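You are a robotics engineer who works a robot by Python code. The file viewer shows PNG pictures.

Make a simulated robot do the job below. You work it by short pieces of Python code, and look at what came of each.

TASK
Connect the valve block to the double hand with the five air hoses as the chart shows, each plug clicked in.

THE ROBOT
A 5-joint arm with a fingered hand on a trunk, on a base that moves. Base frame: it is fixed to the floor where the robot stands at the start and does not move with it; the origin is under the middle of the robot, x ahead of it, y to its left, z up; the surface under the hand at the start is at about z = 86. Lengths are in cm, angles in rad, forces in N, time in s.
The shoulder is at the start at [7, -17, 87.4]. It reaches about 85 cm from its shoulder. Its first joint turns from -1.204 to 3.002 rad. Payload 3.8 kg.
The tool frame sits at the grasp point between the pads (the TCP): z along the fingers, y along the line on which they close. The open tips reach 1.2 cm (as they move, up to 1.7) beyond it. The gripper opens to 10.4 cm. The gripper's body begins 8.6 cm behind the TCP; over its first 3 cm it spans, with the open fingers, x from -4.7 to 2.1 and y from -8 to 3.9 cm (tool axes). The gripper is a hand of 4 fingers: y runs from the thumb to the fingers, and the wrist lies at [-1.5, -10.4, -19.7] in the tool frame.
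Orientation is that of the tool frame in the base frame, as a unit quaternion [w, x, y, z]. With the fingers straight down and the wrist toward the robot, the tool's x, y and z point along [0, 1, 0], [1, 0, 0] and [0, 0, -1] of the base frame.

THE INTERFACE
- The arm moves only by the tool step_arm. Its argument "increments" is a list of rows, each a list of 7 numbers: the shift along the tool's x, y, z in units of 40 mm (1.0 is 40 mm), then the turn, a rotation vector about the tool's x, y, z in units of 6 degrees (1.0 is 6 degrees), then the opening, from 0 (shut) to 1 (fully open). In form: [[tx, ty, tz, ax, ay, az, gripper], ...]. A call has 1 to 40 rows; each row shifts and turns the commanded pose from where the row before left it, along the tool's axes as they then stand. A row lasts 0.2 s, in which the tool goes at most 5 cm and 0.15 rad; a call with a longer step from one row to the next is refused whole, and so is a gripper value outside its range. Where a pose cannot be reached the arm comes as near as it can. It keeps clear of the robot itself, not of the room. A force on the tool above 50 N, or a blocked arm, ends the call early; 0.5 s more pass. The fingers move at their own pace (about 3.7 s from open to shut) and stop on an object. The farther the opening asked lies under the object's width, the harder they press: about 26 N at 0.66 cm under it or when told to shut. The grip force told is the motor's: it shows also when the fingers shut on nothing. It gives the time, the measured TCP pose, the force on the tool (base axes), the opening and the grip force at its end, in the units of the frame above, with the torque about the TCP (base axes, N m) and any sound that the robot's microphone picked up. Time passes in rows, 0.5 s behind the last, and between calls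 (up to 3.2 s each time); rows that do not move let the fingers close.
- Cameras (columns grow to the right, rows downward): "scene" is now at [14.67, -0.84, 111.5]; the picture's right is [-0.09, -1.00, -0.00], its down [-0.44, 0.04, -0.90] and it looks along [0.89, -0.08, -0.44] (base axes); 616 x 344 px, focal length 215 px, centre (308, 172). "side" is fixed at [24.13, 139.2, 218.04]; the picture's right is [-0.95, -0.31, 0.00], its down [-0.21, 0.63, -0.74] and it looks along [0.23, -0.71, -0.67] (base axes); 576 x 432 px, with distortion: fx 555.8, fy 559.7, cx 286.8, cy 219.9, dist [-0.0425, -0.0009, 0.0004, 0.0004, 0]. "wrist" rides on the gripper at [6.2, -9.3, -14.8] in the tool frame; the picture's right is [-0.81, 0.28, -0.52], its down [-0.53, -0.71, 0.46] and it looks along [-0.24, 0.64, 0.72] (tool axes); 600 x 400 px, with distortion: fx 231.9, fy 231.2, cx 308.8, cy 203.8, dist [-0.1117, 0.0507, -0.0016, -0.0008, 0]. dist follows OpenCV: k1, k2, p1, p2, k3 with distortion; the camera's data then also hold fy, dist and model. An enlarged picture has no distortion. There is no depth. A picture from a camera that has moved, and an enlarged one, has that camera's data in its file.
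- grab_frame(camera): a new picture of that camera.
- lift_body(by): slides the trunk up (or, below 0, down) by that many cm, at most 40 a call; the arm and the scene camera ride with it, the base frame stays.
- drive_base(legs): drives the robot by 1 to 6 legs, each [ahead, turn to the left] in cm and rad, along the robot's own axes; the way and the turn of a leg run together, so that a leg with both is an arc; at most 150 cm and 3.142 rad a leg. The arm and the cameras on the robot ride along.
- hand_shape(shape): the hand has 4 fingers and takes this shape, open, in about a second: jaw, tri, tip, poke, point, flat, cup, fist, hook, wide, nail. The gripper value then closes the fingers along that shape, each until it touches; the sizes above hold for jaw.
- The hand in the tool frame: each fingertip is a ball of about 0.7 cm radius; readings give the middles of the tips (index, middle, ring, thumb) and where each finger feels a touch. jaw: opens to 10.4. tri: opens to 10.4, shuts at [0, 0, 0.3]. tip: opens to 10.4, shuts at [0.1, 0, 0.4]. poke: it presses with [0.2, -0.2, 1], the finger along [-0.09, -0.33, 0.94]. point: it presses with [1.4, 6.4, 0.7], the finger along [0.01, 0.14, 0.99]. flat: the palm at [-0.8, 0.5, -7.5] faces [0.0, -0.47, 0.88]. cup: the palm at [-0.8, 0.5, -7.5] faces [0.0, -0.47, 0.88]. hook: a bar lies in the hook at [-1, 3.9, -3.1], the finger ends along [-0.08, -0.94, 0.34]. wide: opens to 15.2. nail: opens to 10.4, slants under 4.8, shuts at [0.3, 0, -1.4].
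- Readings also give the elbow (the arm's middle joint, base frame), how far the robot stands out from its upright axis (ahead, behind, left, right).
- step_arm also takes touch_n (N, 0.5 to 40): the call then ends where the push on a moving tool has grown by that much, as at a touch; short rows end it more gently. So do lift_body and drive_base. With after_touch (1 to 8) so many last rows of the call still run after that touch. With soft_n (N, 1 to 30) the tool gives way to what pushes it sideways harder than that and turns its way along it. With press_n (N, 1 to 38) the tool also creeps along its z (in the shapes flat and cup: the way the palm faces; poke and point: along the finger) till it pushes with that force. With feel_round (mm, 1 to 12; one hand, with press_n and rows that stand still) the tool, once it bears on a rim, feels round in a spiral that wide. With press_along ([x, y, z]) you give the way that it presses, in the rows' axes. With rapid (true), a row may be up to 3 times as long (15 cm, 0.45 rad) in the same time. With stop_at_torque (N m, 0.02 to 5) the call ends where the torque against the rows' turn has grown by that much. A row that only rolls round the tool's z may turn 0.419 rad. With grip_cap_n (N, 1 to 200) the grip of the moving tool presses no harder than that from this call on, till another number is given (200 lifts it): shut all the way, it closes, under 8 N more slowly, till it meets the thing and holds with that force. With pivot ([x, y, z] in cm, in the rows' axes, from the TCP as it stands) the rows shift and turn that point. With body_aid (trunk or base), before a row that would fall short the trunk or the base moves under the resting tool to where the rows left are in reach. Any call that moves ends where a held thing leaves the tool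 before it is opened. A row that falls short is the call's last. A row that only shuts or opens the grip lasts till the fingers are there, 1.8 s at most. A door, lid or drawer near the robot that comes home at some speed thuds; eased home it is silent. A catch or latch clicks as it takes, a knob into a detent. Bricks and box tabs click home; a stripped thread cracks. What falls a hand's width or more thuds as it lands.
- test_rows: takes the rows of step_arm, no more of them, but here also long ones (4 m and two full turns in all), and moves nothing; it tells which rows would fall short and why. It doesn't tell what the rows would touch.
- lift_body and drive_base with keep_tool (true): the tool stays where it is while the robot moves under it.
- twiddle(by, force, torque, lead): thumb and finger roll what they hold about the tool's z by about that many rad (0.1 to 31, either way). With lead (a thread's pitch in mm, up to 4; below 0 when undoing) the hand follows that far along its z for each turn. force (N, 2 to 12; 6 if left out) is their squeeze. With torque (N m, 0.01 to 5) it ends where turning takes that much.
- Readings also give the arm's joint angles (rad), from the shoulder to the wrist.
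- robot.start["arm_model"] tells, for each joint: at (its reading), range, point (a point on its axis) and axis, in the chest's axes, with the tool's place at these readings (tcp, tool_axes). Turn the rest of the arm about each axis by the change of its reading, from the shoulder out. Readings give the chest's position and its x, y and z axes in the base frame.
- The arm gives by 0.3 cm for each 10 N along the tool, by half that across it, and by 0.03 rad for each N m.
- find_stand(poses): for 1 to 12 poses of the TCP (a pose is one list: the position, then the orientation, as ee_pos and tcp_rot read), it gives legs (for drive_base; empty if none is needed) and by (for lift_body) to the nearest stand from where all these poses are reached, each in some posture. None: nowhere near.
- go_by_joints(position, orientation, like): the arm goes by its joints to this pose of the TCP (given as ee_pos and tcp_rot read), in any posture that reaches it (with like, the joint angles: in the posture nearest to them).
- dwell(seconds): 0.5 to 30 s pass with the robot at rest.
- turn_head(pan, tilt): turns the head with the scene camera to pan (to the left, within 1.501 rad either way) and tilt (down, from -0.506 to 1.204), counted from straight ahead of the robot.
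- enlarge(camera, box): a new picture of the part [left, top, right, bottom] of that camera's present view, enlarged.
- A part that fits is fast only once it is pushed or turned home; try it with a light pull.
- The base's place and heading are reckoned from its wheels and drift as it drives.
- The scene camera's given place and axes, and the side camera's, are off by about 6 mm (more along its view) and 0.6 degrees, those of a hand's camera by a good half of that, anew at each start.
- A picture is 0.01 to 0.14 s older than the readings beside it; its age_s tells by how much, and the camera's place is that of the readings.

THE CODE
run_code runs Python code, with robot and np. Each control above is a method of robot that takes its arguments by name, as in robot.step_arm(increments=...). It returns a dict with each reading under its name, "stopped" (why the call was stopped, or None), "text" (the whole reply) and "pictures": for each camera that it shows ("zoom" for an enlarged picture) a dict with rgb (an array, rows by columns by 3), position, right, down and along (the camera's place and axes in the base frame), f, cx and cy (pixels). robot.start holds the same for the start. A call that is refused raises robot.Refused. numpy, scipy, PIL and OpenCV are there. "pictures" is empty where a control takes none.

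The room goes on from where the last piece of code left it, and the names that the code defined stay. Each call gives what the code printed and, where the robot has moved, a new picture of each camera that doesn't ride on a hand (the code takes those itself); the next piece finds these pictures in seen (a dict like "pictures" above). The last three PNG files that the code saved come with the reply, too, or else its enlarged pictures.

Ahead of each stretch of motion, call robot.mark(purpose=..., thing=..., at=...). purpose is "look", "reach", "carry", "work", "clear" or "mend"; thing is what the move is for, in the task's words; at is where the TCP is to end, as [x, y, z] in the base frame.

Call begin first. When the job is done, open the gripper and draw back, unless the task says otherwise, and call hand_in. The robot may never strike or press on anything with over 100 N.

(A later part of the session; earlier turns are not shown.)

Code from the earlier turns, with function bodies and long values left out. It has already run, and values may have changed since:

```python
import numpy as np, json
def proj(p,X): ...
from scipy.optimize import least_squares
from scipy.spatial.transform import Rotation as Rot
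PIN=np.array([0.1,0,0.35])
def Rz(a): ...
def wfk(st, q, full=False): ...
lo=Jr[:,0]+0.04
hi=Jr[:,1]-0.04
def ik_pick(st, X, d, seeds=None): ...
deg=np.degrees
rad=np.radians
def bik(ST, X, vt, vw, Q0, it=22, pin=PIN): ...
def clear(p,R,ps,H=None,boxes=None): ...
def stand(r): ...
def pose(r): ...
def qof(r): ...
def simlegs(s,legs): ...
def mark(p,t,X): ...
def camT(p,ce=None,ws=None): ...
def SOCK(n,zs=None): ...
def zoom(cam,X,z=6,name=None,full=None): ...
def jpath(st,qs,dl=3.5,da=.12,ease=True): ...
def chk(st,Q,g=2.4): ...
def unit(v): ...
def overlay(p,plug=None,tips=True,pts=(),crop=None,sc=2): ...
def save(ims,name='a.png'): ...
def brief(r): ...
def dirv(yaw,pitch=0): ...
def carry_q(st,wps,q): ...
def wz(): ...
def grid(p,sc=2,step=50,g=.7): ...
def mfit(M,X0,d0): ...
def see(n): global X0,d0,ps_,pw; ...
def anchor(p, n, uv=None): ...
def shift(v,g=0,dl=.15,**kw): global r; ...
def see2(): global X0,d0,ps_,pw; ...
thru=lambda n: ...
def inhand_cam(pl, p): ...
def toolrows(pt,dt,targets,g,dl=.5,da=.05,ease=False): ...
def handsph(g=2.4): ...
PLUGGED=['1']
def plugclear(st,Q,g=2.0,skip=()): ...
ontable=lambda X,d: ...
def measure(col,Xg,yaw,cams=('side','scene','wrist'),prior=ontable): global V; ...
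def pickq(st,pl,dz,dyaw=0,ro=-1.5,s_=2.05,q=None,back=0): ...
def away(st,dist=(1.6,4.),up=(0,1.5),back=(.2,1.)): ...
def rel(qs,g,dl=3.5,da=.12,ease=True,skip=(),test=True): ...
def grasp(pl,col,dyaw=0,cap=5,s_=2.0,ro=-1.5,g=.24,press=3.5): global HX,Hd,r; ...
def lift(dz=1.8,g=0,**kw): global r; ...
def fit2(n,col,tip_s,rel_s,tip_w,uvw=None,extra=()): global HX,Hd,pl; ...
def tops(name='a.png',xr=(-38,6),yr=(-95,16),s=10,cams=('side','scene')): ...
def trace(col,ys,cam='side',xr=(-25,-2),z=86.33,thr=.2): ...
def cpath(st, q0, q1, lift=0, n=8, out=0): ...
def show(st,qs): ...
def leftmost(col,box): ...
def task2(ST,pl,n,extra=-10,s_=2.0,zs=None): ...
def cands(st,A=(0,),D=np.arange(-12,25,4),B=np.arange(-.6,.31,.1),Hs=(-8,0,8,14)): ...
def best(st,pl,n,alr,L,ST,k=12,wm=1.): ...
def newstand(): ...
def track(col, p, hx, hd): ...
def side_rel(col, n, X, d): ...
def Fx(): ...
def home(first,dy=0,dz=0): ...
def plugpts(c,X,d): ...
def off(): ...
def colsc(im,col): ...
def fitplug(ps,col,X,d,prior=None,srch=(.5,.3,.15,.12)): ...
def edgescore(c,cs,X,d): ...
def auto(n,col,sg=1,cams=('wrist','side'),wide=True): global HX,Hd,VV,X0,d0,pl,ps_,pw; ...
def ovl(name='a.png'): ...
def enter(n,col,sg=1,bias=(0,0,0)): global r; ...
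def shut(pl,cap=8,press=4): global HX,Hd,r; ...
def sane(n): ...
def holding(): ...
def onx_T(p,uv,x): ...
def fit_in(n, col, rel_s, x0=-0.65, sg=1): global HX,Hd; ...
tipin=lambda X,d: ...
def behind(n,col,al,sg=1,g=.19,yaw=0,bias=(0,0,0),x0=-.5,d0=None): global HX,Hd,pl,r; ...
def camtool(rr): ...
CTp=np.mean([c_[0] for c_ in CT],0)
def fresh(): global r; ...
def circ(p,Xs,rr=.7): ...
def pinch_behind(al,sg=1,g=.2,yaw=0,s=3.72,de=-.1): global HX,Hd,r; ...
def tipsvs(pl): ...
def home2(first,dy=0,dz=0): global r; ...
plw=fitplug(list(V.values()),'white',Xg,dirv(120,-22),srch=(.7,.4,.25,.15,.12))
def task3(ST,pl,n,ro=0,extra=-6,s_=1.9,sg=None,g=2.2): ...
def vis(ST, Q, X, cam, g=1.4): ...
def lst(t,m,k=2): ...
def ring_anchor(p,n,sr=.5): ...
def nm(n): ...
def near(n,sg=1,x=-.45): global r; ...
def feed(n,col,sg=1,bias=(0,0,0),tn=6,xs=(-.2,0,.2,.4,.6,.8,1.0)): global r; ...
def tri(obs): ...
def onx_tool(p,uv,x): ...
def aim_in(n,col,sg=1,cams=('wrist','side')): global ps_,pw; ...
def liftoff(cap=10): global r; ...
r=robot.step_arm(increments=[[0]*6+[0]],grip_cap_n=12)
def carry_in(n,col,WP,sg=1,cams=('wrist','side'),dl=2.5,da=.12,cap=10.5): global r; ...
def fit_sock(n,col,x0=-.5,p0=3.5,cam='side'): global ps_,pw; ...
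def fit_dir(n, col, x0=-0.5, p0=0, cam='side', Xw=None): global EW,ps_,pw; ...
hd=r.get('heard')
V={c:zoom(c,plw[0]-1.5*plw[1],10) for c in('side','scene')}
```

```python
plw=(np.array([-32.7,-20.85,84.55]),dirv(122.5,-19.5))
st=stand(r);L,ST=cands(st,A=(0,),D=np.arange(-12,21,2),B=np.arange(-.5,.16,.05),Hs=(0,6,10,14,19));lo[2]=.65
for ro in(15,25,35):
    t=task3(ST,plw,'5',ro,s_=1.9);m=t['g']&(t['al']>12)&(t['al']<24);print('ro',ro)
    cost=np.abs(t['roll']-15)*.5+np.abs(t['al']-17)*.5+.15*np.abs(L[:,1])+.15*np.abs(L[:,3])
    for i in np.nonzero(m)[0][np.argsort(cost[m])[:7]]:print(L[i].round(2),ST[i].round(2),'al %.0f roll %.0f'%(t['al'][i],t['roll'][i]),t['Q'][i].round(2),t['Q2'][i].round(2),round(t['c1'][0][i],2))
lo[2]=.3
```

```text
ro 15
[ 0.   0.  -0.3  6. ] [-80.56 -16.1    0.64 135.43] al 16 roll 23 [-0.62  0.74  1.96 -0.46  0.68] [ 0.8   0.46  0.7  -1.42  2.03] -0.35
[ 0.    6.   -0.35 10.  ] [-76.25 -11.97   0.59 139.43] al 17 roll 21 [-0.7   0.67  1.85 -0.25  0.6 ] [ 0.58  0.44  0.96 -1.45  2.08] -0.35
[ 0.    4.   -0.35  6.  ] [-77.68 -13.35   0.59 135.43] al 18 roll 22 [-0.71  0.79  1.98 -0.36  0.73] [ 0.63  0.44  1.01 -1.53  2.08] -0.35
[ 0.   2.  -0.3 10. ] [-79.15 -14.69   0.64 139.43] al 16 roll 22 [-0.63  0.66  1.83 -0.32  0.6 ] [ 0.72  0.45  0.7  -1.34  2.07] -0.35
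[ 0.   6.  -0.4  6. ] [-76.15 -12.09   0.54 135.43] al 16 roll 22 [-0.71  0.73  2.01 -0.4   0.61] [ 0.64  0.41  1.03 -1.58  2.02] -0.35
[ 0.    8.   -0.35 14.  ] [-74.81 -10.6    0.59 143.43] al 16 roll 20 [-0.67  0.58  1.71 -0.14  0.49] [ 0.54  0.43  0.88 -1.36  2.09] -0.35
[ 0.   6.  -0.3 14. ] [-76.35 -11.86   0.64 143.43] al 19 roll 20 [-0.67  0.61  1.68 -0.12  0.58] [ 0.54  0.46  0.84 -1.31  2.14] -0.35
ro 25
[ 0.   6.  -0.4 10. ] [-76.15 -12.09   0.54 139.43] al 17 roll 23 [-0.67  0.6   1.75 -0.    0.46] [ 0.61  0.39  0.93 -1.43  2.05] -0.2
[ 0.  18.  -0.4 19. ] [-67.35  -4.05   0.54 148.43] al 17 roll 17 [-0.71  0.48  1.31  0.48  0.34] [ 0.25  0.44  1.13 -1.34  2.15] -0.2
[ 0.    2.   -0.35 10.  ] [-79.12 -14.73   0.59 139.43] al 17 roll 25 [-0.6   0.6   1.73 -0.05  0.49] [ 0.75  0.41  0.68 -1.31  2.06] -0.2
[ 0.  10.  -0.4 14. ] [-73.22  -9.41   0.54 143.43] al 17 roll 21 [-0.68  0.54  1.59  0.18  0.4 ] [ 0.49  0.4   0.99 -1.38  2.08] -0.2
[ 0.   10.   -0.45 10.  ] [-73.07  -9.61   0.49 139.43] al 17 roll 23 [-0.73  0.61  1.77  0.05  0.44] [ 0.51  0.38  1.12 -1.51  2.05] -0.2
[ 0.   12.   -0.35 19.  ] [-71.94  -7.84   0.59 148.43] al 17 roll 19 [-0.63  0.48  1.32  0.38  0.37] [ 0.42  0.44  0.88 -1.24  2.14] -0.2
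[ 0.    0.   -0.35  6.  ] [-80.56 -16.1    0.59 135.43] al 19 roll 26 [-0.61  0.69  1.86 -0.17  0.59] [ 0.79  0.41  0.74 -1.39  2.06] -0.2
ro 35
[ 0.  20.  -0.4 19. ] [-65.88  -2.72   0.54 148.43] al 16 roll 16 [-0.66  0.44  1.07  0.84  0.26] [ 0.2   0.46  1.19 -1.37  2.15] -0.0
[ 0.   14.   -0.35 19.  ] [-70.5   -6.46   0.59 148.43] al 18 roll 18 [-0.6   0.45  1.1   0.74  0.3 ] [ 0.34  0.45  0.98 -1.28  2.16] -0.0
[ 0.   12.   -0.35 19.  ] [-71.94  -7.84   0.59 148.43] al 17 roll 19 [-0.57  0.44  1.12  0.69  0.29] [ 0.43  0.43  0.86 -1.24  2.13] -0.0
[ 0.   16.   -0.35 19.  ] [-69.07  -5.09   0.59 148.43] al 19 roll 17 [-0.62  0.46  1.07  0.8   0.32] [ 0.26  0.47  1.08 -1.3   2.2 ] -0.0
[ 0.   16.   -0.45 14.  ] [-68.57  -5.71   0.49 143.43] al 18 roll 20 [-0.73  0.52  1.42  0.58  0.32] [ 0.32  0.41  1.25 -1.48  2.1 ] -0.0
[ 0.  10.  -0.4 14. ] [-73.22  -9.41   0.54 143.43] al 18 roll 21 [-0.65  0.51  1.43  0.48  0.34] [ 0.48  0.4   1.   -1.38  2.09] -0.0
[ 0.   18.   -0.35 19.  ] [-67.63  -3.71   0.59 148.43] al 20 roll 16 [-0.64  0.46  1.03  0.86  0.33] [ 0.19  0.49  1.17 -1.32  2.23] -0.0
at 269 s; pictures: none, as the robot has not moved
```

```python
PR={}
for col,Xg,yaw in(('blue',(-2.9,-47),-57),('yellow',(-7.4,-63.5),-80),('white',(-11.7,-84.7),-86),('green',(-20.2,-70.3),-88),('red',(-22.1,-63.8),-85)):
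    PR[col]=measure(col,Xg,yaw,cams=('side','scene'))
G=np.array(np.meshgrid(np.arange(-80,-49,6.),np.arange(-90,11,8.),np.arange(-1.2,1.6,.2),np.array([122,135,148.]),indexing='ij')).reshape(4,-1).T;print(len(G))
lo[2]=.6;TT={}
def task3(ST,pl,n,ro=0,extra=-4,s_=1.9,sg=None,g=2.2):
    X,pd=pl;sg=sg or (1 if pd[1]>0 else -1);left=sg>0
    d0=unit(np.cross(pd,[0,0,1.]))*sg;up=np.cross(d0*sg,pd);d=d0*np.cos(rad(ro))+up*np.sin(rad(ro));Xp=X-s_*pd
    Q,e,p,R,ps=bik(ST,Xp,np.array([0,1.,0]),d,np.array([.2,.4,1.8,-1.2,(.8 if pd[1]>0 else 2.4) if left else .2]))
    Qh,eh,*_=bik(ST,Xp+[0,0,4],np.array([0,1.,0]),d,Q,it=14)
    pt=np.einsum('nij,i->nj',R,pd);al=deg(np.arctan2(pt[:,2],np.abs(pt[:,0])));c1=clear(p,R,ps,handsph(g))
    Q2,e2,p2,R2,ps2=bik(ST,SOCK(n)+[-2.1,0,0],pt,dirv(0),np.array([.6,.2,1.3,-1.5,1.8 if left else -1.2]))
    roll=deg(np.arctan2(-R2[:,2,1],-R2[:,1,1]*sg));c2=clear(p2,R2,ps2)
    Q3,e3,*_=bik(ST,SOCK(n)+[-8,0,.5],pt,dirv(10*np.sign(pd[1])),Q2,it=14)
    Q4,e4,*_=bik(ST,SOCK(n)+[-2.1,0,0],pt,dirv(extra*np.sign(pd[1])),Q2,it=14)
    mg=np.minimum(np.minimum(Q2-lo,hi-Q2).min(1),np.minimum(Q-lo,hi-Q).min(1))
    ok=(e<.05)&(eh<.3)&(e2<.05)&(e3<.5)&(e4<.1)&(pt[:,0]*sg>0)
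    return dict(ok=ok,al=al,roll=roll,Q=Q,Q2=Q2,c1=c1,c2=c2,mg=mg,g=ok&(c1[2]>1.2)&(c2[2]>1.2)&(c2[1]>.3)&(mg>.02))
for col,n in(('yellow','A'),('green','B'),('red','E')):
    for sg in(1,-1):
        t=TT[col,sg]=task3(G,PR[col],n,-1.5,s_=2.15,sg=sg);m=t['g']&(t['al']>5);print(col,sg,m.sum())
        for i in np.nonzero(m)[0][np.argsort((np.abs(t['roll']-12)+np.abs(t['al']-17))[m])[:7]]:print('  ',G[i].round(2),'al %.0f roll %.0f'%(t['al'][i],t['roll'][i]),t['Q'][i].round(2),t['Q2'][i].round(2),[round(float(c[i]),1) for c in t['c1']+t['c2']])
lo[2]=.3
```

```text
plug [ -2.914 -46.797  86.786] yaw -54.5 pitch -0.1 inliers [35, 35] of [37, 37]
plug [ -7.264 -63.432  86.619] yaw -79.0 pitch 0.1 inliers [34, 35] of [37, 37]
plug [-11.423 -84.722  86.54 ] yaw -89.6 pitch 0.0 inliers [34, 31] of [36, 36]
plug [-19.905 -70.757  86.179] yaw -87.8 pitch 0.0 inliers [34, 35] of [35, 37]
plug [-21.736 -64.312  85.958] yaw -85.4 pitch 0.1 inliers [28, 33] of [34, 37]
3276
yellow 1 0
yellow -1 257
   [-56.  -34.    0.2 122. ] al 32 roll 19 [-0.09  0.59  2.27 -1.57  0.06] [ 0.39 -0.26  2.03 -1.91 -1.61] [-0.1, 1.7, 6.6, 1.3, 0.6, 1.3]
   [-62.  -42.    0.4 122. ] al 29 roll 22 [-0.02  0.62  2.18 -1.66  0.21] [ 0.57 -0.12  1.76 -1.83 -1.39] [-0.1, 1.8, 6.3, 1.3, 0.3, 3.3]
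   [-56. -26.  -0. 135.] al 30 roll 24 [-0.05  0.39  1.79 -1.03 -0.21] [ 0.25 -0.27  1.72 -1.56 -1.83] [-0.1, 1.7, 6.6, 1.3, 0.4, 5.0]
   [-62.  -34.    0.2 122. ] al 32 roll 23 [ 0.09  0.52  2.07 -1.53 -0.06] [ 0.55 -0.2   1.77 -1.82 -1.59] [-0.1, 1.7, 6.6, 1.3, 0.6, 3.9]
   [-62. -26.  -0. 135.] al 29 roll 26 [ 0.14  0.33  1.58 -1.01 -0.3 ] [ 0.44 -0.24  1.45 -1.47 -1.79] [-0.1, 1.8, 6.6, 1.3, 0.4, 5.0]
   [-68.  -42.    0.4 122. ] al 29 roll 26 [ 0.15  0.58  1.97 -1.58  0.1 ] [ 0.72 -0.06  1.47 -1.72 -1.41] [-0.1, 1.8, 6.6, 1.3, 0.4, 5.0]
   [-68.  -50.    0.6 122. ] al 29 roll 27 [ 0.06  0.68  2.04 -1.7   0.33] [ 0.74  0.04  1.43 -1.72 -1.26] [-0.1, 1.8, 6.0, 1.3, 0.4, 5.0]
green 1 4
   [-50.  -2.  -0. 135.] al 34 roll 16 [ 0.27  0.74  0.87 -1.68  2.9 ] [-0.08  0.47  1.96 -1.44  1.99] [-0.6, 0.9, 5.8, 1.4, 2.3, 7.0]
   [-62.   -2.    0.2 122. ] al 41 roll 6 [ 0.4   0.93  0.85 -1.87  2.9 ] [ 0.13  0.73  1.96 -1.64  2.13] [-0.6, 0.2, 4.6, 1.4, 2.7, 7.9]
   [-56. -26.  -0. 148.] al 12 roll 40 [ 0.4   0.35  0.7  -1.7   2.94] [ 0.3  -0.04  1.25 -1.39  1.71] [-0.6, 1.9, 8.3, 1.3, 1.4, 3.4]
   [-50.   6.  -0. 122.] al 43 roll 1 [ 0.29  0.95  0.98 -1.77  2.85] [-0.13  0.86  2.18 -1.51  2.21] [-0.6, -0.1, 4.2, 1.4, 2.7, 8.1]
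green -1 164
   [-62. -26.  -0. 135.] al 31 roll 31 [-0.23  0.62  1.83 -0.99  0.11] [ 0.42 -0.17  1.5  -1.49 -1.84] [-0.6, 1.3, 7.6, 1.3, 0.3, 4.6]
   [-68. -26.  -0. 135.] al 31 roll 32 [-0.03  0.52  1.66 -1.   -0.04] [ 0.61 -0.15  1.17 -1.35 -1.83] [-0.6, 1.3, 7.6, 1.3, 0.3, 4.7]
   [-62.  -34.    0.2 122. ] al 37 roll 28 [-0.42  0.96  2.36 -1.55  0.53] [ 0.49 -0.13  1.87 -1.81 -1.7 ] [-0.6, 1.1, 7.0, 1.3, 0.9, 2.9]
   [-68.  -42.    0.4 122. ] al 35 roll 30 [-0.32  0.89  2.32 -1.7   0.57] [ 0.63 -0.    1.62 -1.73 -1.52] [-0.6, 1.2, 7.2, 1.3, 0.7, 5.2]
   [-50.  -18.   -0.2 148. ] al 32 roll 35 [-0.23  0.49  1.36 -0.42 -0.15] [ 0.09 -0.2   1.48 -1.16 -2.13] [-0.6, 1.2, 7.5, 1.3, 0.4, 4.8]
   [-74.  -42.    0.4 122. ] al 35 roll 32 [-0.12  0.8   2.13 -1.65  0.39] [ 0.79  0.04  1.31 -1.59 -1.55] [-0.6, 1.2, 7.1, 1.3, 0.7, 5.3]
   [-62.  -18.   -0.2 148. ] al 33 roll 35 [ 0.14  0.35  1.03 -0.43 -0.35] [ 0.51 -0.19  0.87 -0.95 -2.05] [-0.6, 1.2, 7.4, 1.3, 0.5, 4.8]
red 1 3
   [-68.  -10.    0.2 135. ] al 24 roll 8 [ 0.52  0.65  0.67 -1.8   2.9 ] [ 0.41  0.58  1.2  -1.33  1.78] [-0.8, 1.6, 6.8, 1.4, 1.9, 5.6]
   [-56. -18.  -0. 148.] al 13 roll 22 [ 0.32  0.37  0.8  -1.71  2.92] [ 0.31  0.27  1.19 -1.31  1.63] [-0.8, 1.7, 8.0, 1.4, 1.5, 3.0]
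   [-56.  -2.  -0. 135.] al 27 roll 4 [ 0.31  0.66  0.99 -1.83  2.85] [ 0.18  0.6   1.51 -1.29  1.76] [-0.8, 1.3, 6.4, 1.4, 2.1, 6.0]
red -1 160
   [-62.  -18.   -0.4 135. ] al 32 roll 39 [ 0.08  0.14  1.68 -0.97 -0.63] [ 0.66 -0.2   1.06 -1.33 -2.22] [-0.8, 1.0, 7.3, 1.3, 0.4, 4.4]
   [-56.  -18.   -0.6 148. ] al 34 roll 39 [ 0.08 -0.03  1.21 -0.46 -0.9 ] [ 0.59 -0.31  0.65 -0.87 -2.42] [-0.8, 1.0, 7.0, 1.3, 0.6, 4.8]
   [-62.  -18.   -0.4 122. ] al 34 roll 39 [ 0.18  0.16  2.02 -1.38 -0.65] [ 0.74 -0.23  1.36 -1.68 -2.23] [-0.8, 1.0, 7.0, 1.3, 0.6, 4.8]
   [-56.  -18.   -0.4 148. ] al 32 roll 42 [-0.03  0.16  1.33 -0.51 -0.61] [ 0.46 -0.16  0.94 -0.99 -2.29] [-0.8, 1.0, 7.3, 1.3, 0.4, 4.3]
   [-74. -26.  -0. 122.] al 31 roll 44 [ 0.19  0.43  1.94 -1.45 -0.2 ] [ 0.91  0.04  1.06 -1.54 -1.96] [-0.8, 1.1, 7.3, 1.3, 0.3, 4.1]
   [-56.  -18.   -0.4 135. ] al 34 roll 41 [-0.1   0.21  1.85 -0.94 -0.58] [ 0.43 -0.2   1.44 -1.44 -2.31] [-0.8, 1.0, 7.0, 1.3, 0.7, 4.7]
   [-68.  -18.   -0.2 135. ] al 32 roll 45 [ 0.1   0.31  1.6  -0.95 -0.39] [ 0.75 -0.04  0.9  -1.22 -2.12] [-0.8, 1.0, 7.3, 1.3, 0.4, 4.1]
at 269 s; pictures: a.png
```

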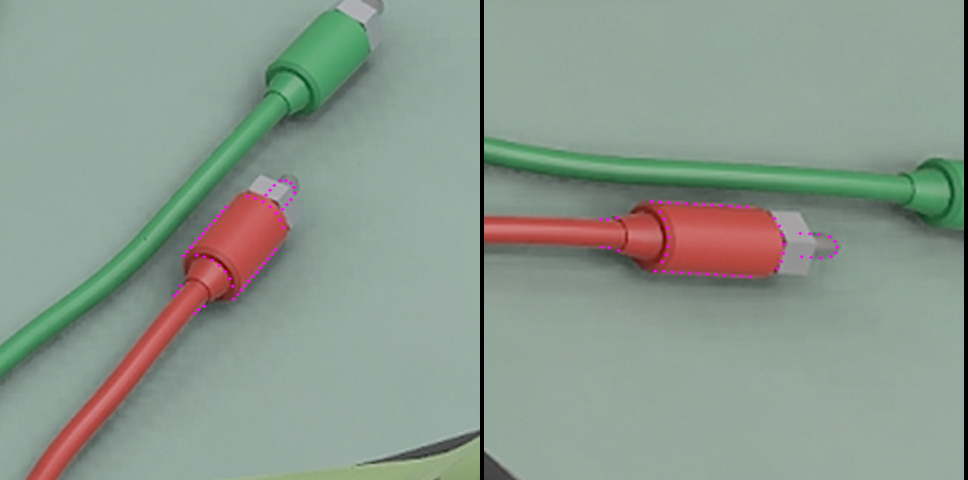

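```python
def nbclear(sg,al,roll,g=1.9,s=2.1):
    a=rad(al);dt=np.array([sg*np.cos(a),0,np.sin(a)]);yt=np.array([0,1.,0]);T=np.c_[dt,yt,np.cross(dt,yt)]
    yw=np.array([0,-sg*np.cos(rad(roll)),-np.sin(rad(roll))]);Wm=np.c_[[1,0,0],yw,np.cross([1,0,0],yw)];R=Wm@T.T
    H=handsph(g);Pn=(H[:,:3]-PIN)@R.T+[-s,0,0];out=[]
    for y in(-4.5*sg,4.5*sg):
        C=np.array([[-s_,y,-max(s_-3.5,0)**2/35,.76 if s_<2.8 else .35] for s_ in np.arange(0,10,.25)])
        D=(np.linalg.norm(Pn[:,None]-C[:,:3],axis=-1)-C[:,3]-H[:,3:]).min(1);out.append((round(D.min(),2),int(D.argmin())))
    return out,((CTp-PIN)@R.T+[-s,0,0]).round(1)
for sg,al in((-1,30),(-1,38),(1,16),(1,25)):
    for roll in(10,15,20,25,30,35):print(sg,al,roll,nbclear(sg,al,roll),nbclear(sg,al,roll,1.2)[0][0])
```

```text
-1 30 10 ([(np.float64(0.52), 2), (np.float64(1.12), 11)], array([-15. ,  -7.4,  11.5])) (np.float64(0.79), 2)
-1 30 15 ([(np.float64(0.41), 2), (np.float64(1.3), 11)], array([-15. ,  -6.3,  12.1])) (np.float64(0.62), 4)
-1 30 20 ([(np.float64(0.22), 4), (np.float64(1.49), 11)], array([-15. ,  -5.3,  12.6])) (np.float64(0.4), 4)
-1 30 25 ([(np.float64(0.03), 4), (np.float64(1.63), 10)], array([-15. ,  -4.1,  13. ])) (np.float64(0.22), 4)
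-1 30 30 ([(np.float64(-0.19), 5), (np.float64(1.74), 10)], array([-15. ,  -3. ,  13.3])) (np.float64(-0.06), 5)
-1 30 35 ([(np.float64(-0.57), 5), (np.float64(1.85), 10)], array([-15. ,  -1.8,  13.5])) (np.float64(-0.43), 5)
-1 38 10 ([(np.float64(0.52), 2), (np.float64(1.07), 12)], array([-16.3,  -7.7,   9.6])) (np.float64(0.8), 2)
-1 38 15 ([(np.float64(0.45), 2), (np.float64(1.26), 11)], array([-16.3,  -6.8,  10.2])) (np.float64(0.68), 4)
-1 38 20 ([(np.float64(0.25), 4), (np.float64(1.44), 11)], array([-16.3,  -5.9,  10.8])) (np.float64(0.44), 5)
-1 38 25 ([(np.float64(-0.05), 5), (np.float64(1.64), 11)], array([-16.3,  -4.9,  11.3])) (np.float64(0.09), 5)
-1 38 30 ([(np.float64(-0.4), 5), (np.float64(1.74), 10)], array([-16.3,  -3.9,  11.7])) (np.float64(-0.25), 5)
-1 38 35 ([(np.float64(-0.73), 5), (np.float64(1.86), 10)], array([-16.3,  -2.9,  12. ])) (np.float64(-0.55), 5)
1 16 10 ([(np.float64(0.57), 2), (np.float64(1.15), 11)], array([-0.3,  6.3, 17.6])) (np.float64(0.84), 2)
1 16 15 ([(np.float64(0.41), 2), (np.float64(1.34), 11)], array([-0.3,  4.7, 18.1])) (np.float64(0.69), 2)
1 16 20 ([(np.float64(0.19), 4), (np.float64(1.5), 10)], array([-0.3,  3.1, 18.4])) (np.float64(0.38), 4)
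1 16 25 ([(np.float64(-0.14), 4), (np.float64(1.59), 10)], array([-0.3,  1.5, 18.6])) (np.float64(0.06), 4)
1 16 30 ([(np.float64(-0.45), 4), (np.float64(1.68), 10)], array([-0.3, -0.1, 18.7])) (np.float64(-0.23), 4)
1 16 35 ([(np.float64(-0.73), 4), (np.float64(1.79), 10)], array([-0.3, -1.7, 18.6])) (np.float64(-0.5), 4)
1 25 10 ([(np.float64(0.56), 2), (np.float64(1.12), 11)], array([-2.9,  6.3, 17.7])) (np.float64(0.83), 2)
1 25 15 ([(np.float64(0.4), 2), (np.float64(1.3), 11)], array([-2.9,  4.7, 18.1])) (np.float64(0.64), 4)
1 25 20 ([(np.float64(0.14), 4), (np.float64(1.49), 11)], array([-2.9,  3.1, 18.5])) (np.float64(0.33), 4)
1 25 25 ([(np.float64(-0.18), 4), (np.float64(1.58), 10)], array([-2.9,  1.5, 18.7])) (np.float64(0.03), 4)
1 25 30 ([(np.float64(-0.47), 4), (np.float64(1.67), 10)], array([-2.9, -0.2, 18.7])) (np.float64(-0.25), 4)
1 25 35 ([(np.float64(-0.73), 4), (np.float64(1.78), 10)], array([-2.9, -1.8, 18.7])) (np.float64(-0.5), 4)
at 269 s; pictures: none, as the robot has not moved
```

```python
G=np.array(np.meshgrid(np.arange(-70,-47,4.),np.arange(-46,19,6.),np.arange(-1.2,.5,.15),np.array([115,122,129,135,142,148.]),indexing='ij')).reshape(4,-1).T;print(len(G))
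def pickonly(ST,pl,ro=-1.5,s_=2.15,sg=1,g=2.4):
    X,pd=pl;d0=unit(np.cross(pd,[0,0,1.]))*sg;up=np.cross(d0*sg,pd);d=d0*np.cos(rad(ro))+up*np.sin(rad(ro));Xp=X-s_*pd
    Q,e,p,R,ps=bik(ST,Xp,np.array([0,1.,0]),d,np.array([.3,.5,1.2,-1.5,2.5]),it=30)
    pt=np.einsum('nij,i->nj',R,pd);return dict(ok=(e<.05)&(pt[:,0]*sg>0),Q=Q,al=deg(np.arctan2(pt[:,2],np.abs(pt[:,0]))),c1=clear(p,R,ps,handsph(g)))
for c_ in PR:PR[c_]=(np.r_[PR[c_][0][:2],86.78],PR[c_][1])
lo[2]=.55
for col in('yellow',):
    t=pickonly(G,PR[col]);m=t['ok']&(t['al']>8)&(t['al']<30);print(col,t['ok'].sum(),m.sum())
    t2=task3(G[m],PR[col],'A',-1.5,s_=2.15,sg=1);I=np.nonzero(m)[0]
    for j in np.argsort(G[m][:,0]-t['c1'][2][m])[:25]:
        i=I[j];print('  ',G[i].round(2),'al %.0f'%t['al'][i],t['Q'][i].round(2),[round(float(c[i]),1) for c in t['c1']],t2['ok'][j],round(t2['roll'][j]),t2['Q2'][j].round(2))
lo[2]=.3
```

```text
4752
yellow 33 15
   [-62.  -22.    0.3 135. ] al 16 [ 0.64  0.55  0.65 -1.9   2.88] [0.0, 2.5, -2.5] False 28 [ 0.32  0.23  1.66 -1.8   1.97]
   [-58.  -22.    0.3 142. ] al 19 [ 0.53  0.5   0.58 -1.74  2.97] [0.0, 2.5, -3.0] False 30 [ 0.13  0.21  1.66 -1.58  2.05]
   [-58.  -10.    0.3 135. ] al 26 [ 0.51  0.7   0.62 -1.74  2.86] [0.0, 2.2, -3.5] True 17 [ 0.03  0.48  1.89 -1.69  2.12]
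   [-58.  -16.    0.3 135. ] al 27 [ 0.41  0.63  0.89 -1.92  2.97] [0.0, 2.1, -3.6] False 25 [ 0.06  0.36  1.91 -1.7   2.15]
   [-54.   -28.     0.15 142.  ] al 10 [ 0.46  0.33  0.89 -1.95  2.92] [0.0, 2.5, -0.7] False 41 [ 0.21 -0.04  1.6  -1.67  1.83]
   [-54.   -22.     0.15 142.  ] al 12 [ 0.5   0.41  0.76 -1.85  2.86] [0.0, 2.5, -1.3] False 35 [ 0.17  0.07  1.66 -1.67  1.83]
   [-54.   -10.     0.15 135.  ] al 18 [ 0.51  0.62  0.79 -1.86  2.75] [0.0, 2.5, -2.9] False 22 [ 0.12  0.32  1.9  -1.81  1.88]
   [-54.    -4.     0.15 129.  ] al 21 [ 0.55  0.74  0.81 -1.89  2.66] [0.0, 2.4, -3.2] False 13 [ 0.13  0.48  2.02 -1.91  1.88]
   [-50.   -28.     0.15 148.  ] al 10 [ 0.38  0.3   0.8  -1.78  2.96] [0.0, 2.5, -0.8] True 41 [ 0.08 -0.04  1.56 -1.48  1.83]
   [-50.   -22.     0.15 148.  ] al 12 [ 0.43  0.39  0.65 -1.67  2.91] [0.0, 2.5, -1.5] True 36 [ 0.04  0.06  1.61 -1.48  1.85]
   [-50.   -22.     0.15 142.  ] al 17 [ 0.3   0.42  1.06 -1.95  2.96] [0.0, 2.5, -2.6] False 37 [ 0.    0.06  1.84 -1.62  1.9 ]
   [-50.   -16.     0.15 142.  ] al 20 [ 0.33  0.5   0.93 -1.83  2.92] [0.0, 2.5, -3.0] False 31 [-0.04  0.18  1.87 -1.58  1.94]
   [-50.   -10.     0.15 142.  ] al 20 [ 0.42  0.57  0.69 -1.67  2.84] [0.0, 2.5, -3.1] True 24 [-0.07  0.3   1.86 -1.56  1.96]
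   [-50.    -4.     0.15 135.  ] al 28 [ 0.34  0.7   0.9  -1.78  2.85] [0.0, 2.0, -3.5] True 16 [-0.14  0.5   2.07 -1.61  2.1 ]
   [-50.   -10.     0.15 135.  ] al 28 [ 0.27  0.63  1.12 -1.95  2.92] [0.0, 2.1, -3.6] False 24 [-0.1   0.35  2.1  -1.67  2.06]
at 269 s; pictures: none, as the robot has not moved
```

```python
def pickq3(st,pl,off_=(0,0,0),ro=-1.5,s_=2.15,sg=1,dyaw=0,q=None,lat=0,deep=0,g=2.4):
    X,pd=pl;pe=Rz(rad(dyaw))@pd;d0=unit(np.cross(pe,[0,0,1.]))*sg;up=np.cross(d0*sg,pe);d=d0*np.cos(rad(ro))+up*np.sin(rad(ro));w=np.cross(pe,d*sg)
    Xp=X-s_*pd+np.array(off_)+lat*d+deep*w
    q,c=ik_pick(st,Xp,d,[qof(r) if q is None else q]);R=wfk(st,q)[1];pt=R.T@pd
    print('  pick',Xp,q,'c=%.3f alpha=%.0f'%(c,deg(np.arctan2(pt[2],abs(pt[0])))),chk(st,[q],g),plugclear(st,[q],g));return q
st=stand(r);legs=[[10,-.39]];tg=np.r_[simlegs(st,legs),st[3]+14]
qh=pickq3(tg,plw,ro=30,s_=1.8,deep=-6,q=np.array([-.65,.52,1.5,.35,.37]))
mark('clear','red air hose plug',pose(r)[0]+[0,0,14])
r=robot.step_arm(increments=[[0]*6+[.2]]);brief(r)
r=robot.lift_body(by=14);fresh();brief(r);st=stand(r);print(wfk(st,qh)[0])
mark('reach','white air hose plug',wfk(tg,qh)[0])
rows=rel([qh],.22,dl=4,da=.13);Q=jpath(st,[qof(r),qh]);print(np.array([wfk(st,q)[0] for q in Q]).round(1)[::2])
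```

```text
pick [-35.25  -22.43   90.049] [-0.836  0.703  1.652  0.411  0.644] c=0.000 alpha=31 [5.68, 7.39, 12.44] {}
stop  | pinch [-2.492 -8.833 91.876] q [ 0.733  0.656  0.88  -1.737  2.162] h 129.33 F [-0.2  0.   0.3] gap 1.95 grip 0.0 {'mean force': [0.63, -0.25, 0.23]}
settled by [-0.109  0.012 -0.025]
stop  | pinch [ -2.551  -8.782 105.581] q [ 0.726  0.655  0.886 -1.737  2.165] h 143.39 F [-0.2  0.5 -0.2] gap 1.95 grip 0.1 {}
[-40.389 -13.877  90.301]
24 rows; clear [-0.57, 1.0, 6.61] {'2': 2.14, '4': 0.74, '3': -0.86} every row is in reach
[[ -2.5  -9.  105.4]
 [ -2.   -9.4 102.5]
 [ -2.   -9.7  99.5]
 [ -2.7  -9.9  96.9]
 [ -4.1 -10.   94.5]
 [ -6.2 -10.   92.3]
 [ -8.9 -10.   90.4]
 [-12.4 -10.1  88.9]
 [-16.7 -10.4  87.7]
 [-21.6 -10.8  87.1]
 [-27.4 -11.5  87.1]
 [-33.7 -12.5  88.1]
 [-39.3 -13.6  89.9]]
at 273 s; pictures: scene, side
```

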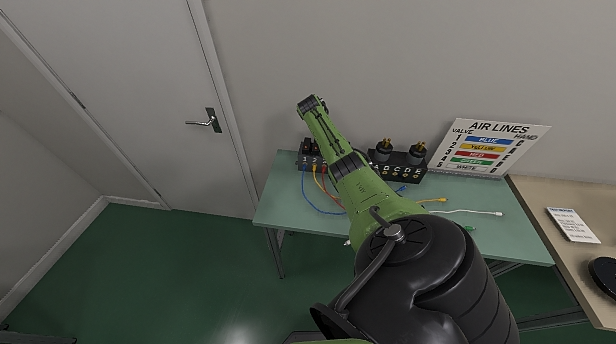

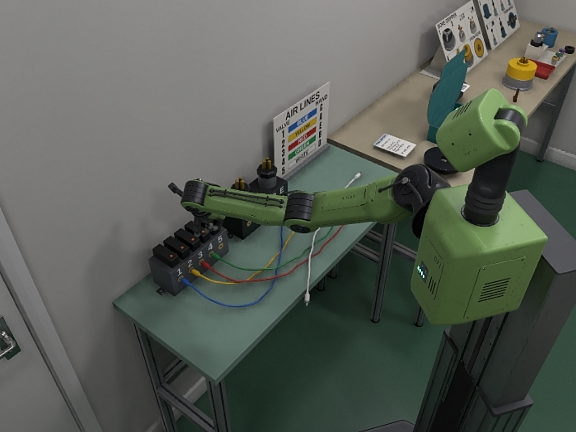

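```python
def nearq(st,q0,off_):
    P0,R0=wfk(st,q0);X=P0+R0@PIN+np.array(off_)
    so=least_squares(lambda v:(lambda p,R:np.r_[10*(p+R@PIN-X),20*Rot.from_matrix(R@R0.T).as_rotvec()])(*wfk(st,v)),np.clip(q0,lo+1e-3,hi-1e-3),bounds=(lo,hi));return so.x
qg=pickq3(tg,plw,ro=30,s_=1.8,q=np.array([-.65,.52,1.5,.35,.37]));qh=nearq(tg,qg,[-3,0,5]);print(qh)
qs=cpath(st,qof(r),qh,lift=2,n=8);rows=rel(qs,.22,dl=4,da=.13);Q=jpath(st,[qof(r)]+qs)
assert min(chk(st,Q))>2.5 and not plugclear(st,Q)
r=robot.step_arm(increments=rows);brief(r)
r=robot.drive_base(legs=legs);fresh();brief(r);newstand()
V={c:zoom(c,plw[0]-1.5*plw[1],z) for c,z in(('side',10),('scene',10),('wrist',4))};V={c:p for c,p in V.items() if p}
save([overlay(p,plw,crop=plw[0]-1.3*plw[1]) for p in V.values()],'b.png')
```

```text
pick [-31.788 -22.281  85.151] [-0.675  0.538  1.501  0.344  0.396] c=0.000 alpha=19 [-0.13, 2.22, 7.87] {}
[-0.848  0.723  1.723  0.295  0.535]
27 rows; clear [5.85, 7.79, 12.88] {} would fall short: row 25, 26 (row 25: the arm can't take that pose from this posture; short by 3.7 cm and 0.122 rad; another posture of the arm reaches the last pose; with body_aid the robot looks for a place from which the rows are in reach)
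stop  | pinch [-40.05  -13.331  90.147] q [-0.845  0.723  1.723  0.298  0.534] h 143.39 F [-0.   0.3  0.3] gap 2.13 grip 0.1 {}
settled by [-0.049  0.088  0.077]
stop  | pinch [-34.495 -21.891  90.054] q [-0.847  0.724  1.729  0.288  0.536] h 143.34 F [-0.4 -0.1 -0.2] gap 2.13 grip 0.1 {}
cost 47.8 277 ZS 91.62 W [90.505 40.306 -0.347]
stand [-73.016  -9.116   0.558 143.34 ] [('scene', '12345'), ('scene', 'ABCDE')]
at 281 s; pictures: scene, side, b.png
```

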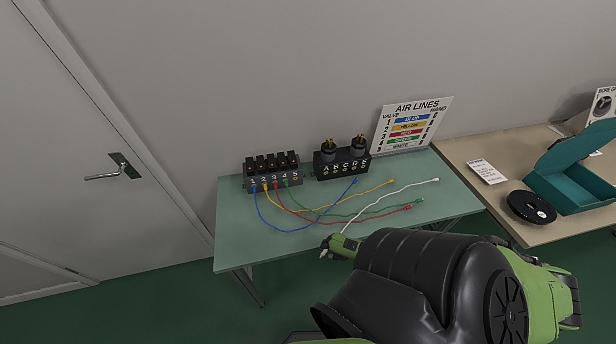

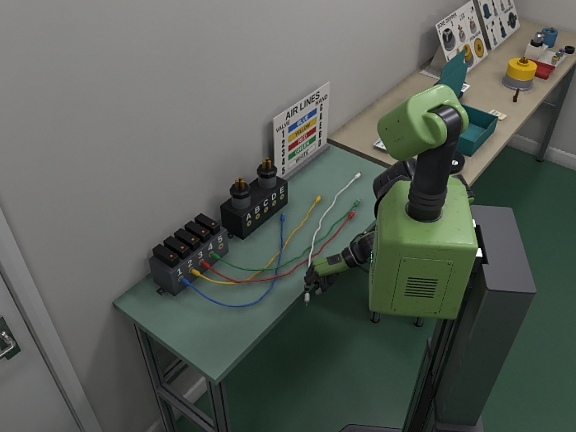

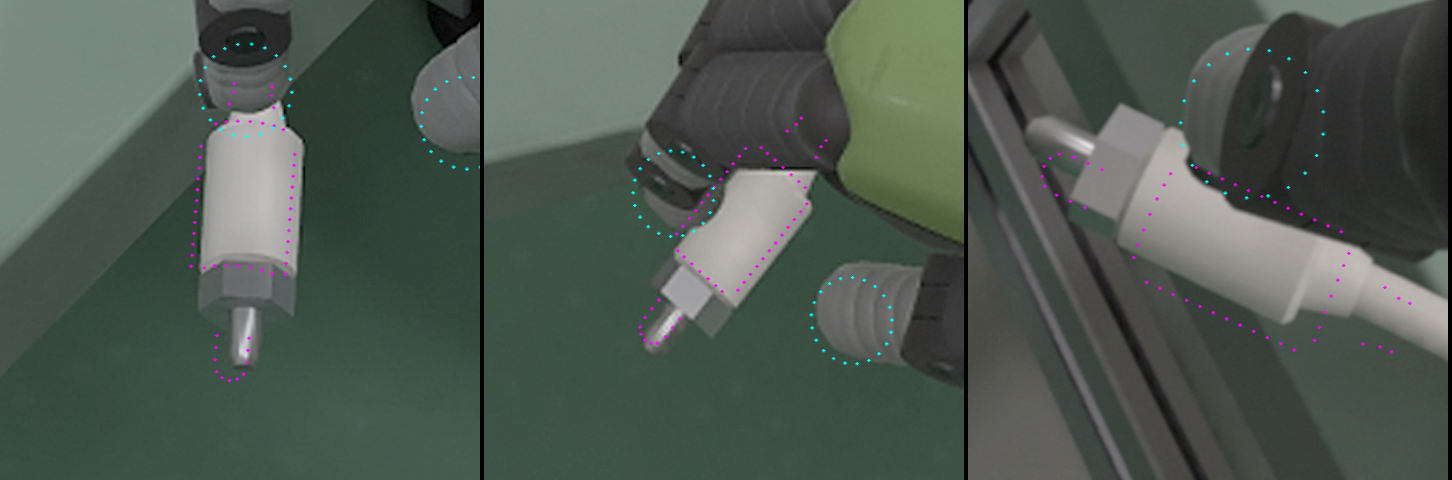

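```python
pl=fitplug([V['wrist'],V['side']],'white',plw[0]+[-.15,0,.3],plw[1],srch=(.4,.3,.2,.12))
save([overlay(p,pl,crop=pl[0]-1.3*pl[1]) for p in V.values()],'b.png');save([grid(p,1) for p in V.values()],'c.png')
```

```text
plug [-32.878 -20.877  84.255] yaw 123.4 pitch -29.1 inliers [8, 21] of [12, 22]
at 281 s; pictures: b.png, c.png
```

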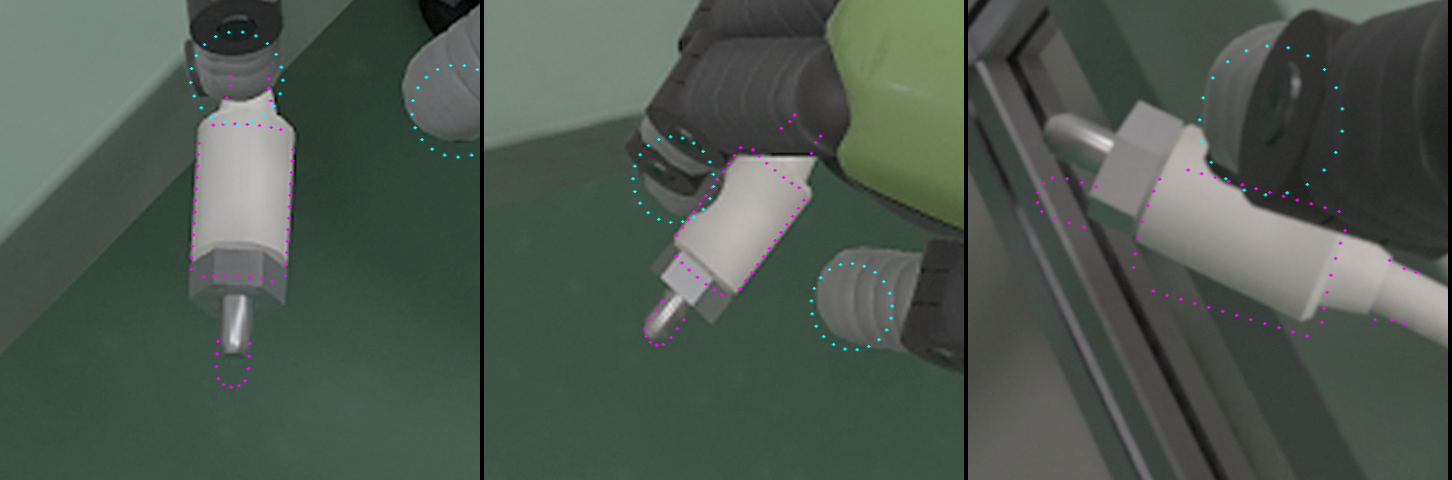

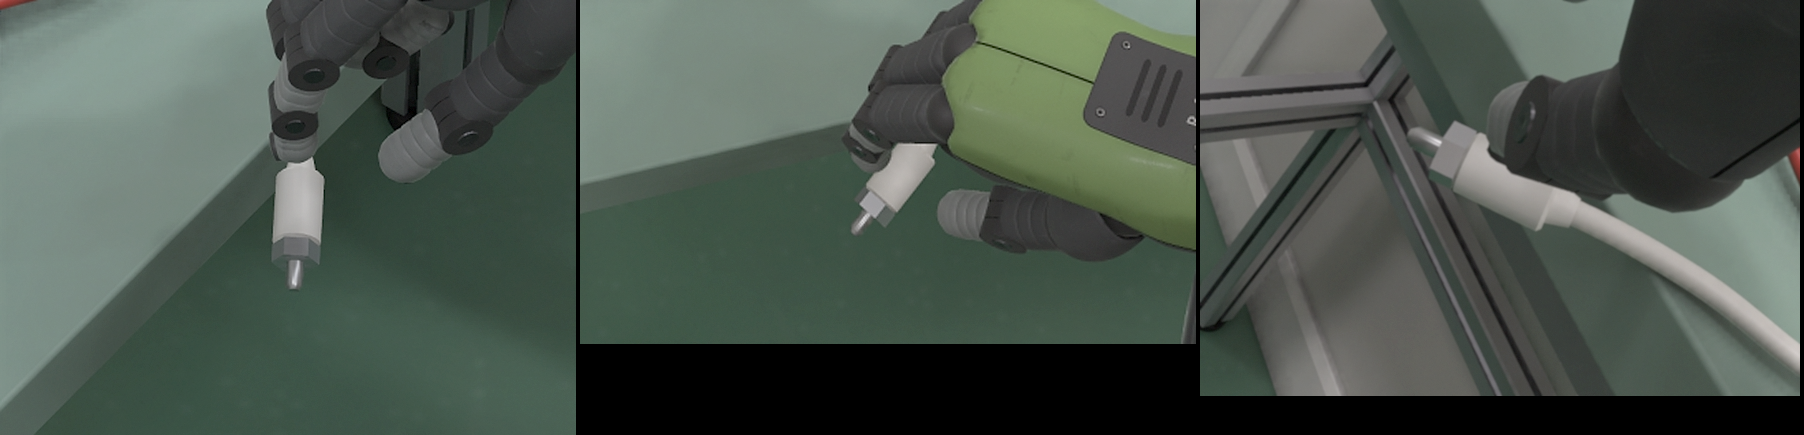

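```python
def fitman(obs,X0,d0):
    y0,p0=deg(np.arctan2(d0[1],d0[0])),deg(np.arcsin(d0[2]))
    def f(v):
        o=[]
        for p,s_,uv,w in obs:
            c=camT(p);X=v[:3]+s_*dirv(v[3],v[4]);o.append(w*(proj(c,X)[0]-uv)*((X-c['position'])@c['along'])/c['f'])
        return np.concatenate(o)
    so=least_squares(f,np.r_[X0,y0,p0]);print(so.x,so.fun.round(2));return so.x[:3],dirv(*so.x[3:])
a_,b_,c_=V['side'],V['scene'],V['wrist']
pl=fitman([(a_,.75,(294,284),1),(a_,0,(295,261),1),(a_,-3,(300,181),1),(b_,.75,(278,229),.7),(b_,0,(291,213),.7),(c_,.75,(217,137),2),(c_,0,(243,148),2),(c_,-3,(351,200),2),(c_,-3.6,(376,211),2)],*plw)
plw=pl;save([overlay(p,pl,crop=pl[0]-1.3*pl[1]) for p in V.values()],'b.png')
st=stand(r)
for ro in(25,30,35):
    qg=pickq3(st,pl,ro=ro,s_=1.9,g=2.1,lat=-.1);t=task3(st[None],pl,'5',ro);print(t['g'],t['al'],t['roll'],t['Q2'])
```

```text
[-33.179 -20.583  85.09  126.061 -14.932] [ 0.1   0.17  0.08  0.19 -0.04 -0.04 -0.11  0.1  -0.12  0.07  0.01 -0.08  0.06  0.02  0.16  0.05  0.03  0.04]
  pick [-32.165 -22.129  85.539] [-0.717  0.573  1.585  0.232  0.441] c=0.000 alpha=14 [0.33, 2.54, 8.41] {}
[ True] [13.885] [19.489] [[ 0.519  0.422  0.933 -1.415  2.04 ]]
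  pick [-32.161 -22.128  85.532] [-0.699  0.556  1.501  0.388  0.417] c=0.000 alpha=15 [0.43, 2.75, 8.2] {}
[ True] [14.634] [19.63] [[ 0.508  0.423  0.949 -1.41   2.052]]
  pick [-32.156 -22.127  85.524] [-0.673  0.533  1.411  0.538  0.383] c=0.000 alpha=15 [0.55, 2.75, 8.03] {}
[ True] [14.664] [19.636] [[ 0.508  0.423  0.949 -1.41   2.053]]
at 281 s; pictures: b.png
```

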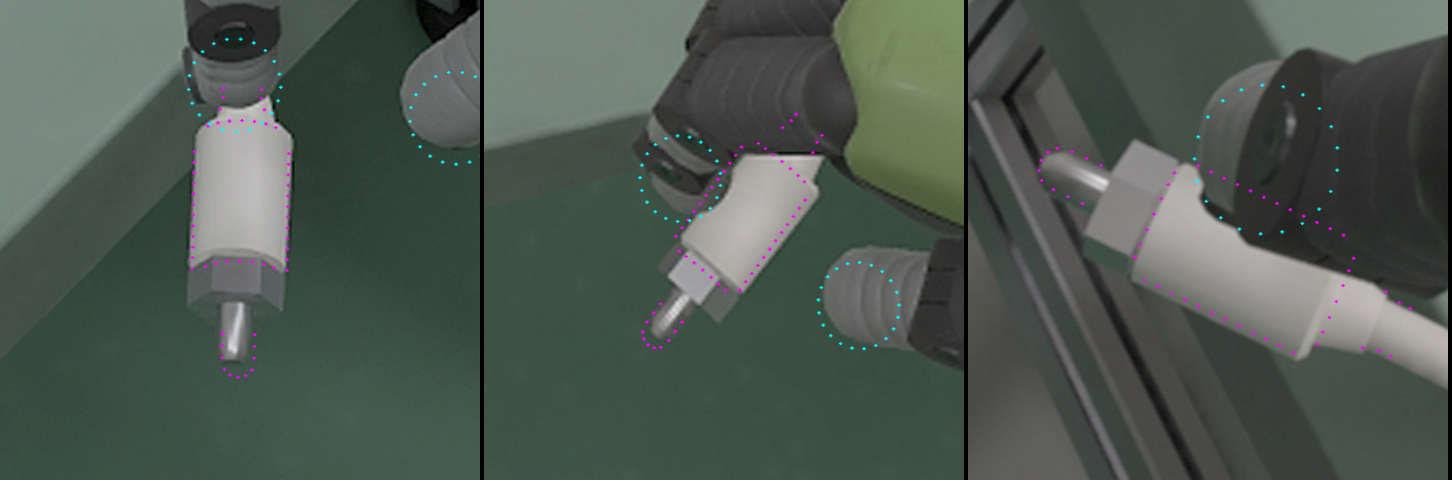

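```python
S=SOCK('5');WP=[((-33,-19.5,87),124,-10),((-31,-13,90),112,-3),((-26,-7,93),90),((-17,-8,95.3),52),((-8,-14.8,95),15),((-3.8,-18,92.4),-1),(S+[-2.3,-.1,.1],-3)]
for ro in(15,25):
    qg=pickq3(st,pl,ro=ro,s_=2.1,g=2.1);P,R=wfk(st,qg);Hd=R.T@pl[1];HX=R.T@(pl[0]-P)
    w=unit(R[:,2]-(R[:,2]@pl[1])*pl[1]);q1=nearq(st,qg,-2*w);rows=rel([q1,qg],.22,dl=1)
    qs=carry_q(st,WP,qg);rows=rel([qg]+qs,0,dl=3,da=.12)
```

```text
pick [-31.984 -22.223  85.631] [-0.723  0.586  1.74  -0.104  0.442] c=0.000 alpha=10 [-0.01, 2.1, 8.86] {}
8 rows; clear [-0.08, 2.1, 8.86] {} every row is in reach
   ((-33, -19.5, 87), 124, -10) [-0.742  0.624  1.791 -0.111  0.567] c=0.000 roll -16 [1.2, 3.8, 10.2]
   ((-31, -13, 90), 112, -3) [-0.629  0.489  1.953 -0.44   0.664] c=0.000 roll -14 [3.33, 6.07, 12.38]
   ((-26, -7, 93), 90) [-0.291  0.297  2.029 -1.149  0.792] c=0.000 roll 2 [6.26, 8.72, 15.3]
   ((-17, -8, 95.3), 52) [ 0.053  0.322  1.823 -1.608  1.326] c=0.000 roll 15 [8.23, 10.33, 17.07]
   ((-8, -14.8, 95), 15) [ 0.275  0.407  1.47  -1.695  1.845] c=0.000 roll 16 [7.9, 8.25, 11.22]
   ((-3.8, -18, 92.4), -1) [ 0.425  0.418  1.131 -1.593  2.046] c=0.000 roll 17 [5.14, 5.15, 7.37]
   (array([ -2.3  , -18.1  ,  91.718]), -3) [ 0.489  0.414  1.003 -1.531  2.06 ] c=0.000 roll 18 [3.62, 3.67, 5.88]
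27 rows; clear [0.59, 2.94, 5.88] {'4': 1.96} every row is in reach
  pick [-31.984 -22.223  85.631] [-0.716  0.58   1.585  0.232  0.448] c=0.000 alpha=14 [0.18, 2.55, 8.42] {}
8 rows; clear [0.14, 2.56, 8.42] {} every row is in reach
   ((-33, -19.5, 87), 124, -10) [-0.741  0.625  1.69   0.114  0.591] c=0.000 roll -22 [1.35, 4.03, 9.75]
   ((-31, -13, 90), 112, -3) [-0.651  0.511  1.901 -0.284  0.717] c=0.000 roll -17 [3.24, 5.87, 11.94]
   ((-26, -7, 93), 90) [-0.346  0.32   2.029 -1.013  0.851] c=0.000 roll -2 [6.23, 8.76, 14.96]
   ((-17, -8, 95.3), 52) [ 0.007  0.332  1.856 -1.538  1.381] c=0.000 roll 14 [8.26, 10.39, 16.97]
   ((-8, -14.8, 95), 15) [ 0.231  0.413  1.519 -1.65   1.904] c=0.000 roll 16 [7.89, 8.49, 11.8]
   ((-3.8, -18, 92.4), -1) [ 0.375  0.422  1.198 -1.561  2.107] c=0.000 roll 18 [5.22, 5.33, 8.03]
   (array([ -2.3  , -18.1  ,  91.718]), -3) [ 0.436  0.417  1.079 -1.504  2.122] c=0.000 roll 19 [3.68, 3.87, 6.55]
27 rows; clear [0.4, 2.73, 6.55] {'4': 1.95} every row is in reach
at 281 s; pictures: scene, side
```

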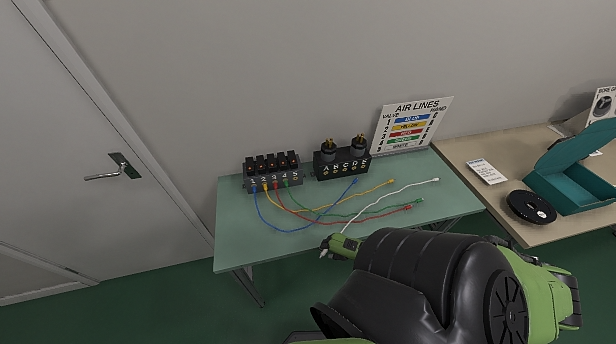

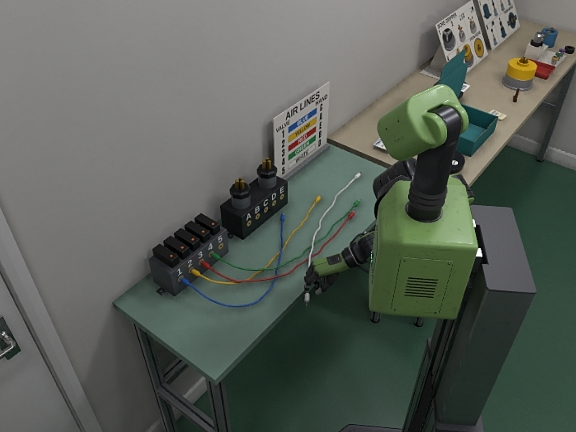

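```python
qg=pickq3(st,pl,ro=27,s_=2.1,g=2.1);P,R=wfk(st,qg);w=unit(R[:,2]-(R[:,2]@pl[1])*pl[1]);q1=pickq3(st,pl,ro=27,s_=2.1,g=2.1,deep=-1.3,q=qg)
mark('reach','white air hose plug',P)
r=robot.step_arm(increments=rel([q1],.22,dl=1.2,test=False));fresh();brief(r)
V={c:zoom(c,pl[0]-1.7*pl[1],z) for c,z in(('side',16),('scene',10),('wrist',5))};V={c:p for c,p in V.items() if p}
for c,nme in zip(V,'abc'):save([overlay(V[c],pl)],nme+'.png')
```

```text
pick [-31.984 -22.223  85.631] [-0.71   0.574  1.552  0.296  0.441] c=0.000 alpha=14 [0.23, 2.64, 8.33] {}
  pick [-32.637 -22.329  86.751] [-0.747  0.613  1.589  0.305  0.498] c=0.000 alpha=17 [1.43, 3.91, 9.38] {}
6 rows; clear [1.42, 3.92, 9.38] {} 
settled by [-0.103 -0.062 -0.23 ]
stop  | pinch [-32.715 -22.519  86.576] q [-0.741  0.605  1.57   0.322  0.496] h 143.45 F [-0.5 -0.2 -0.2] gap 2.13 grip 0.0 {}
at 282 s; pictures: scene, side, a.png, b.png, c.png
```

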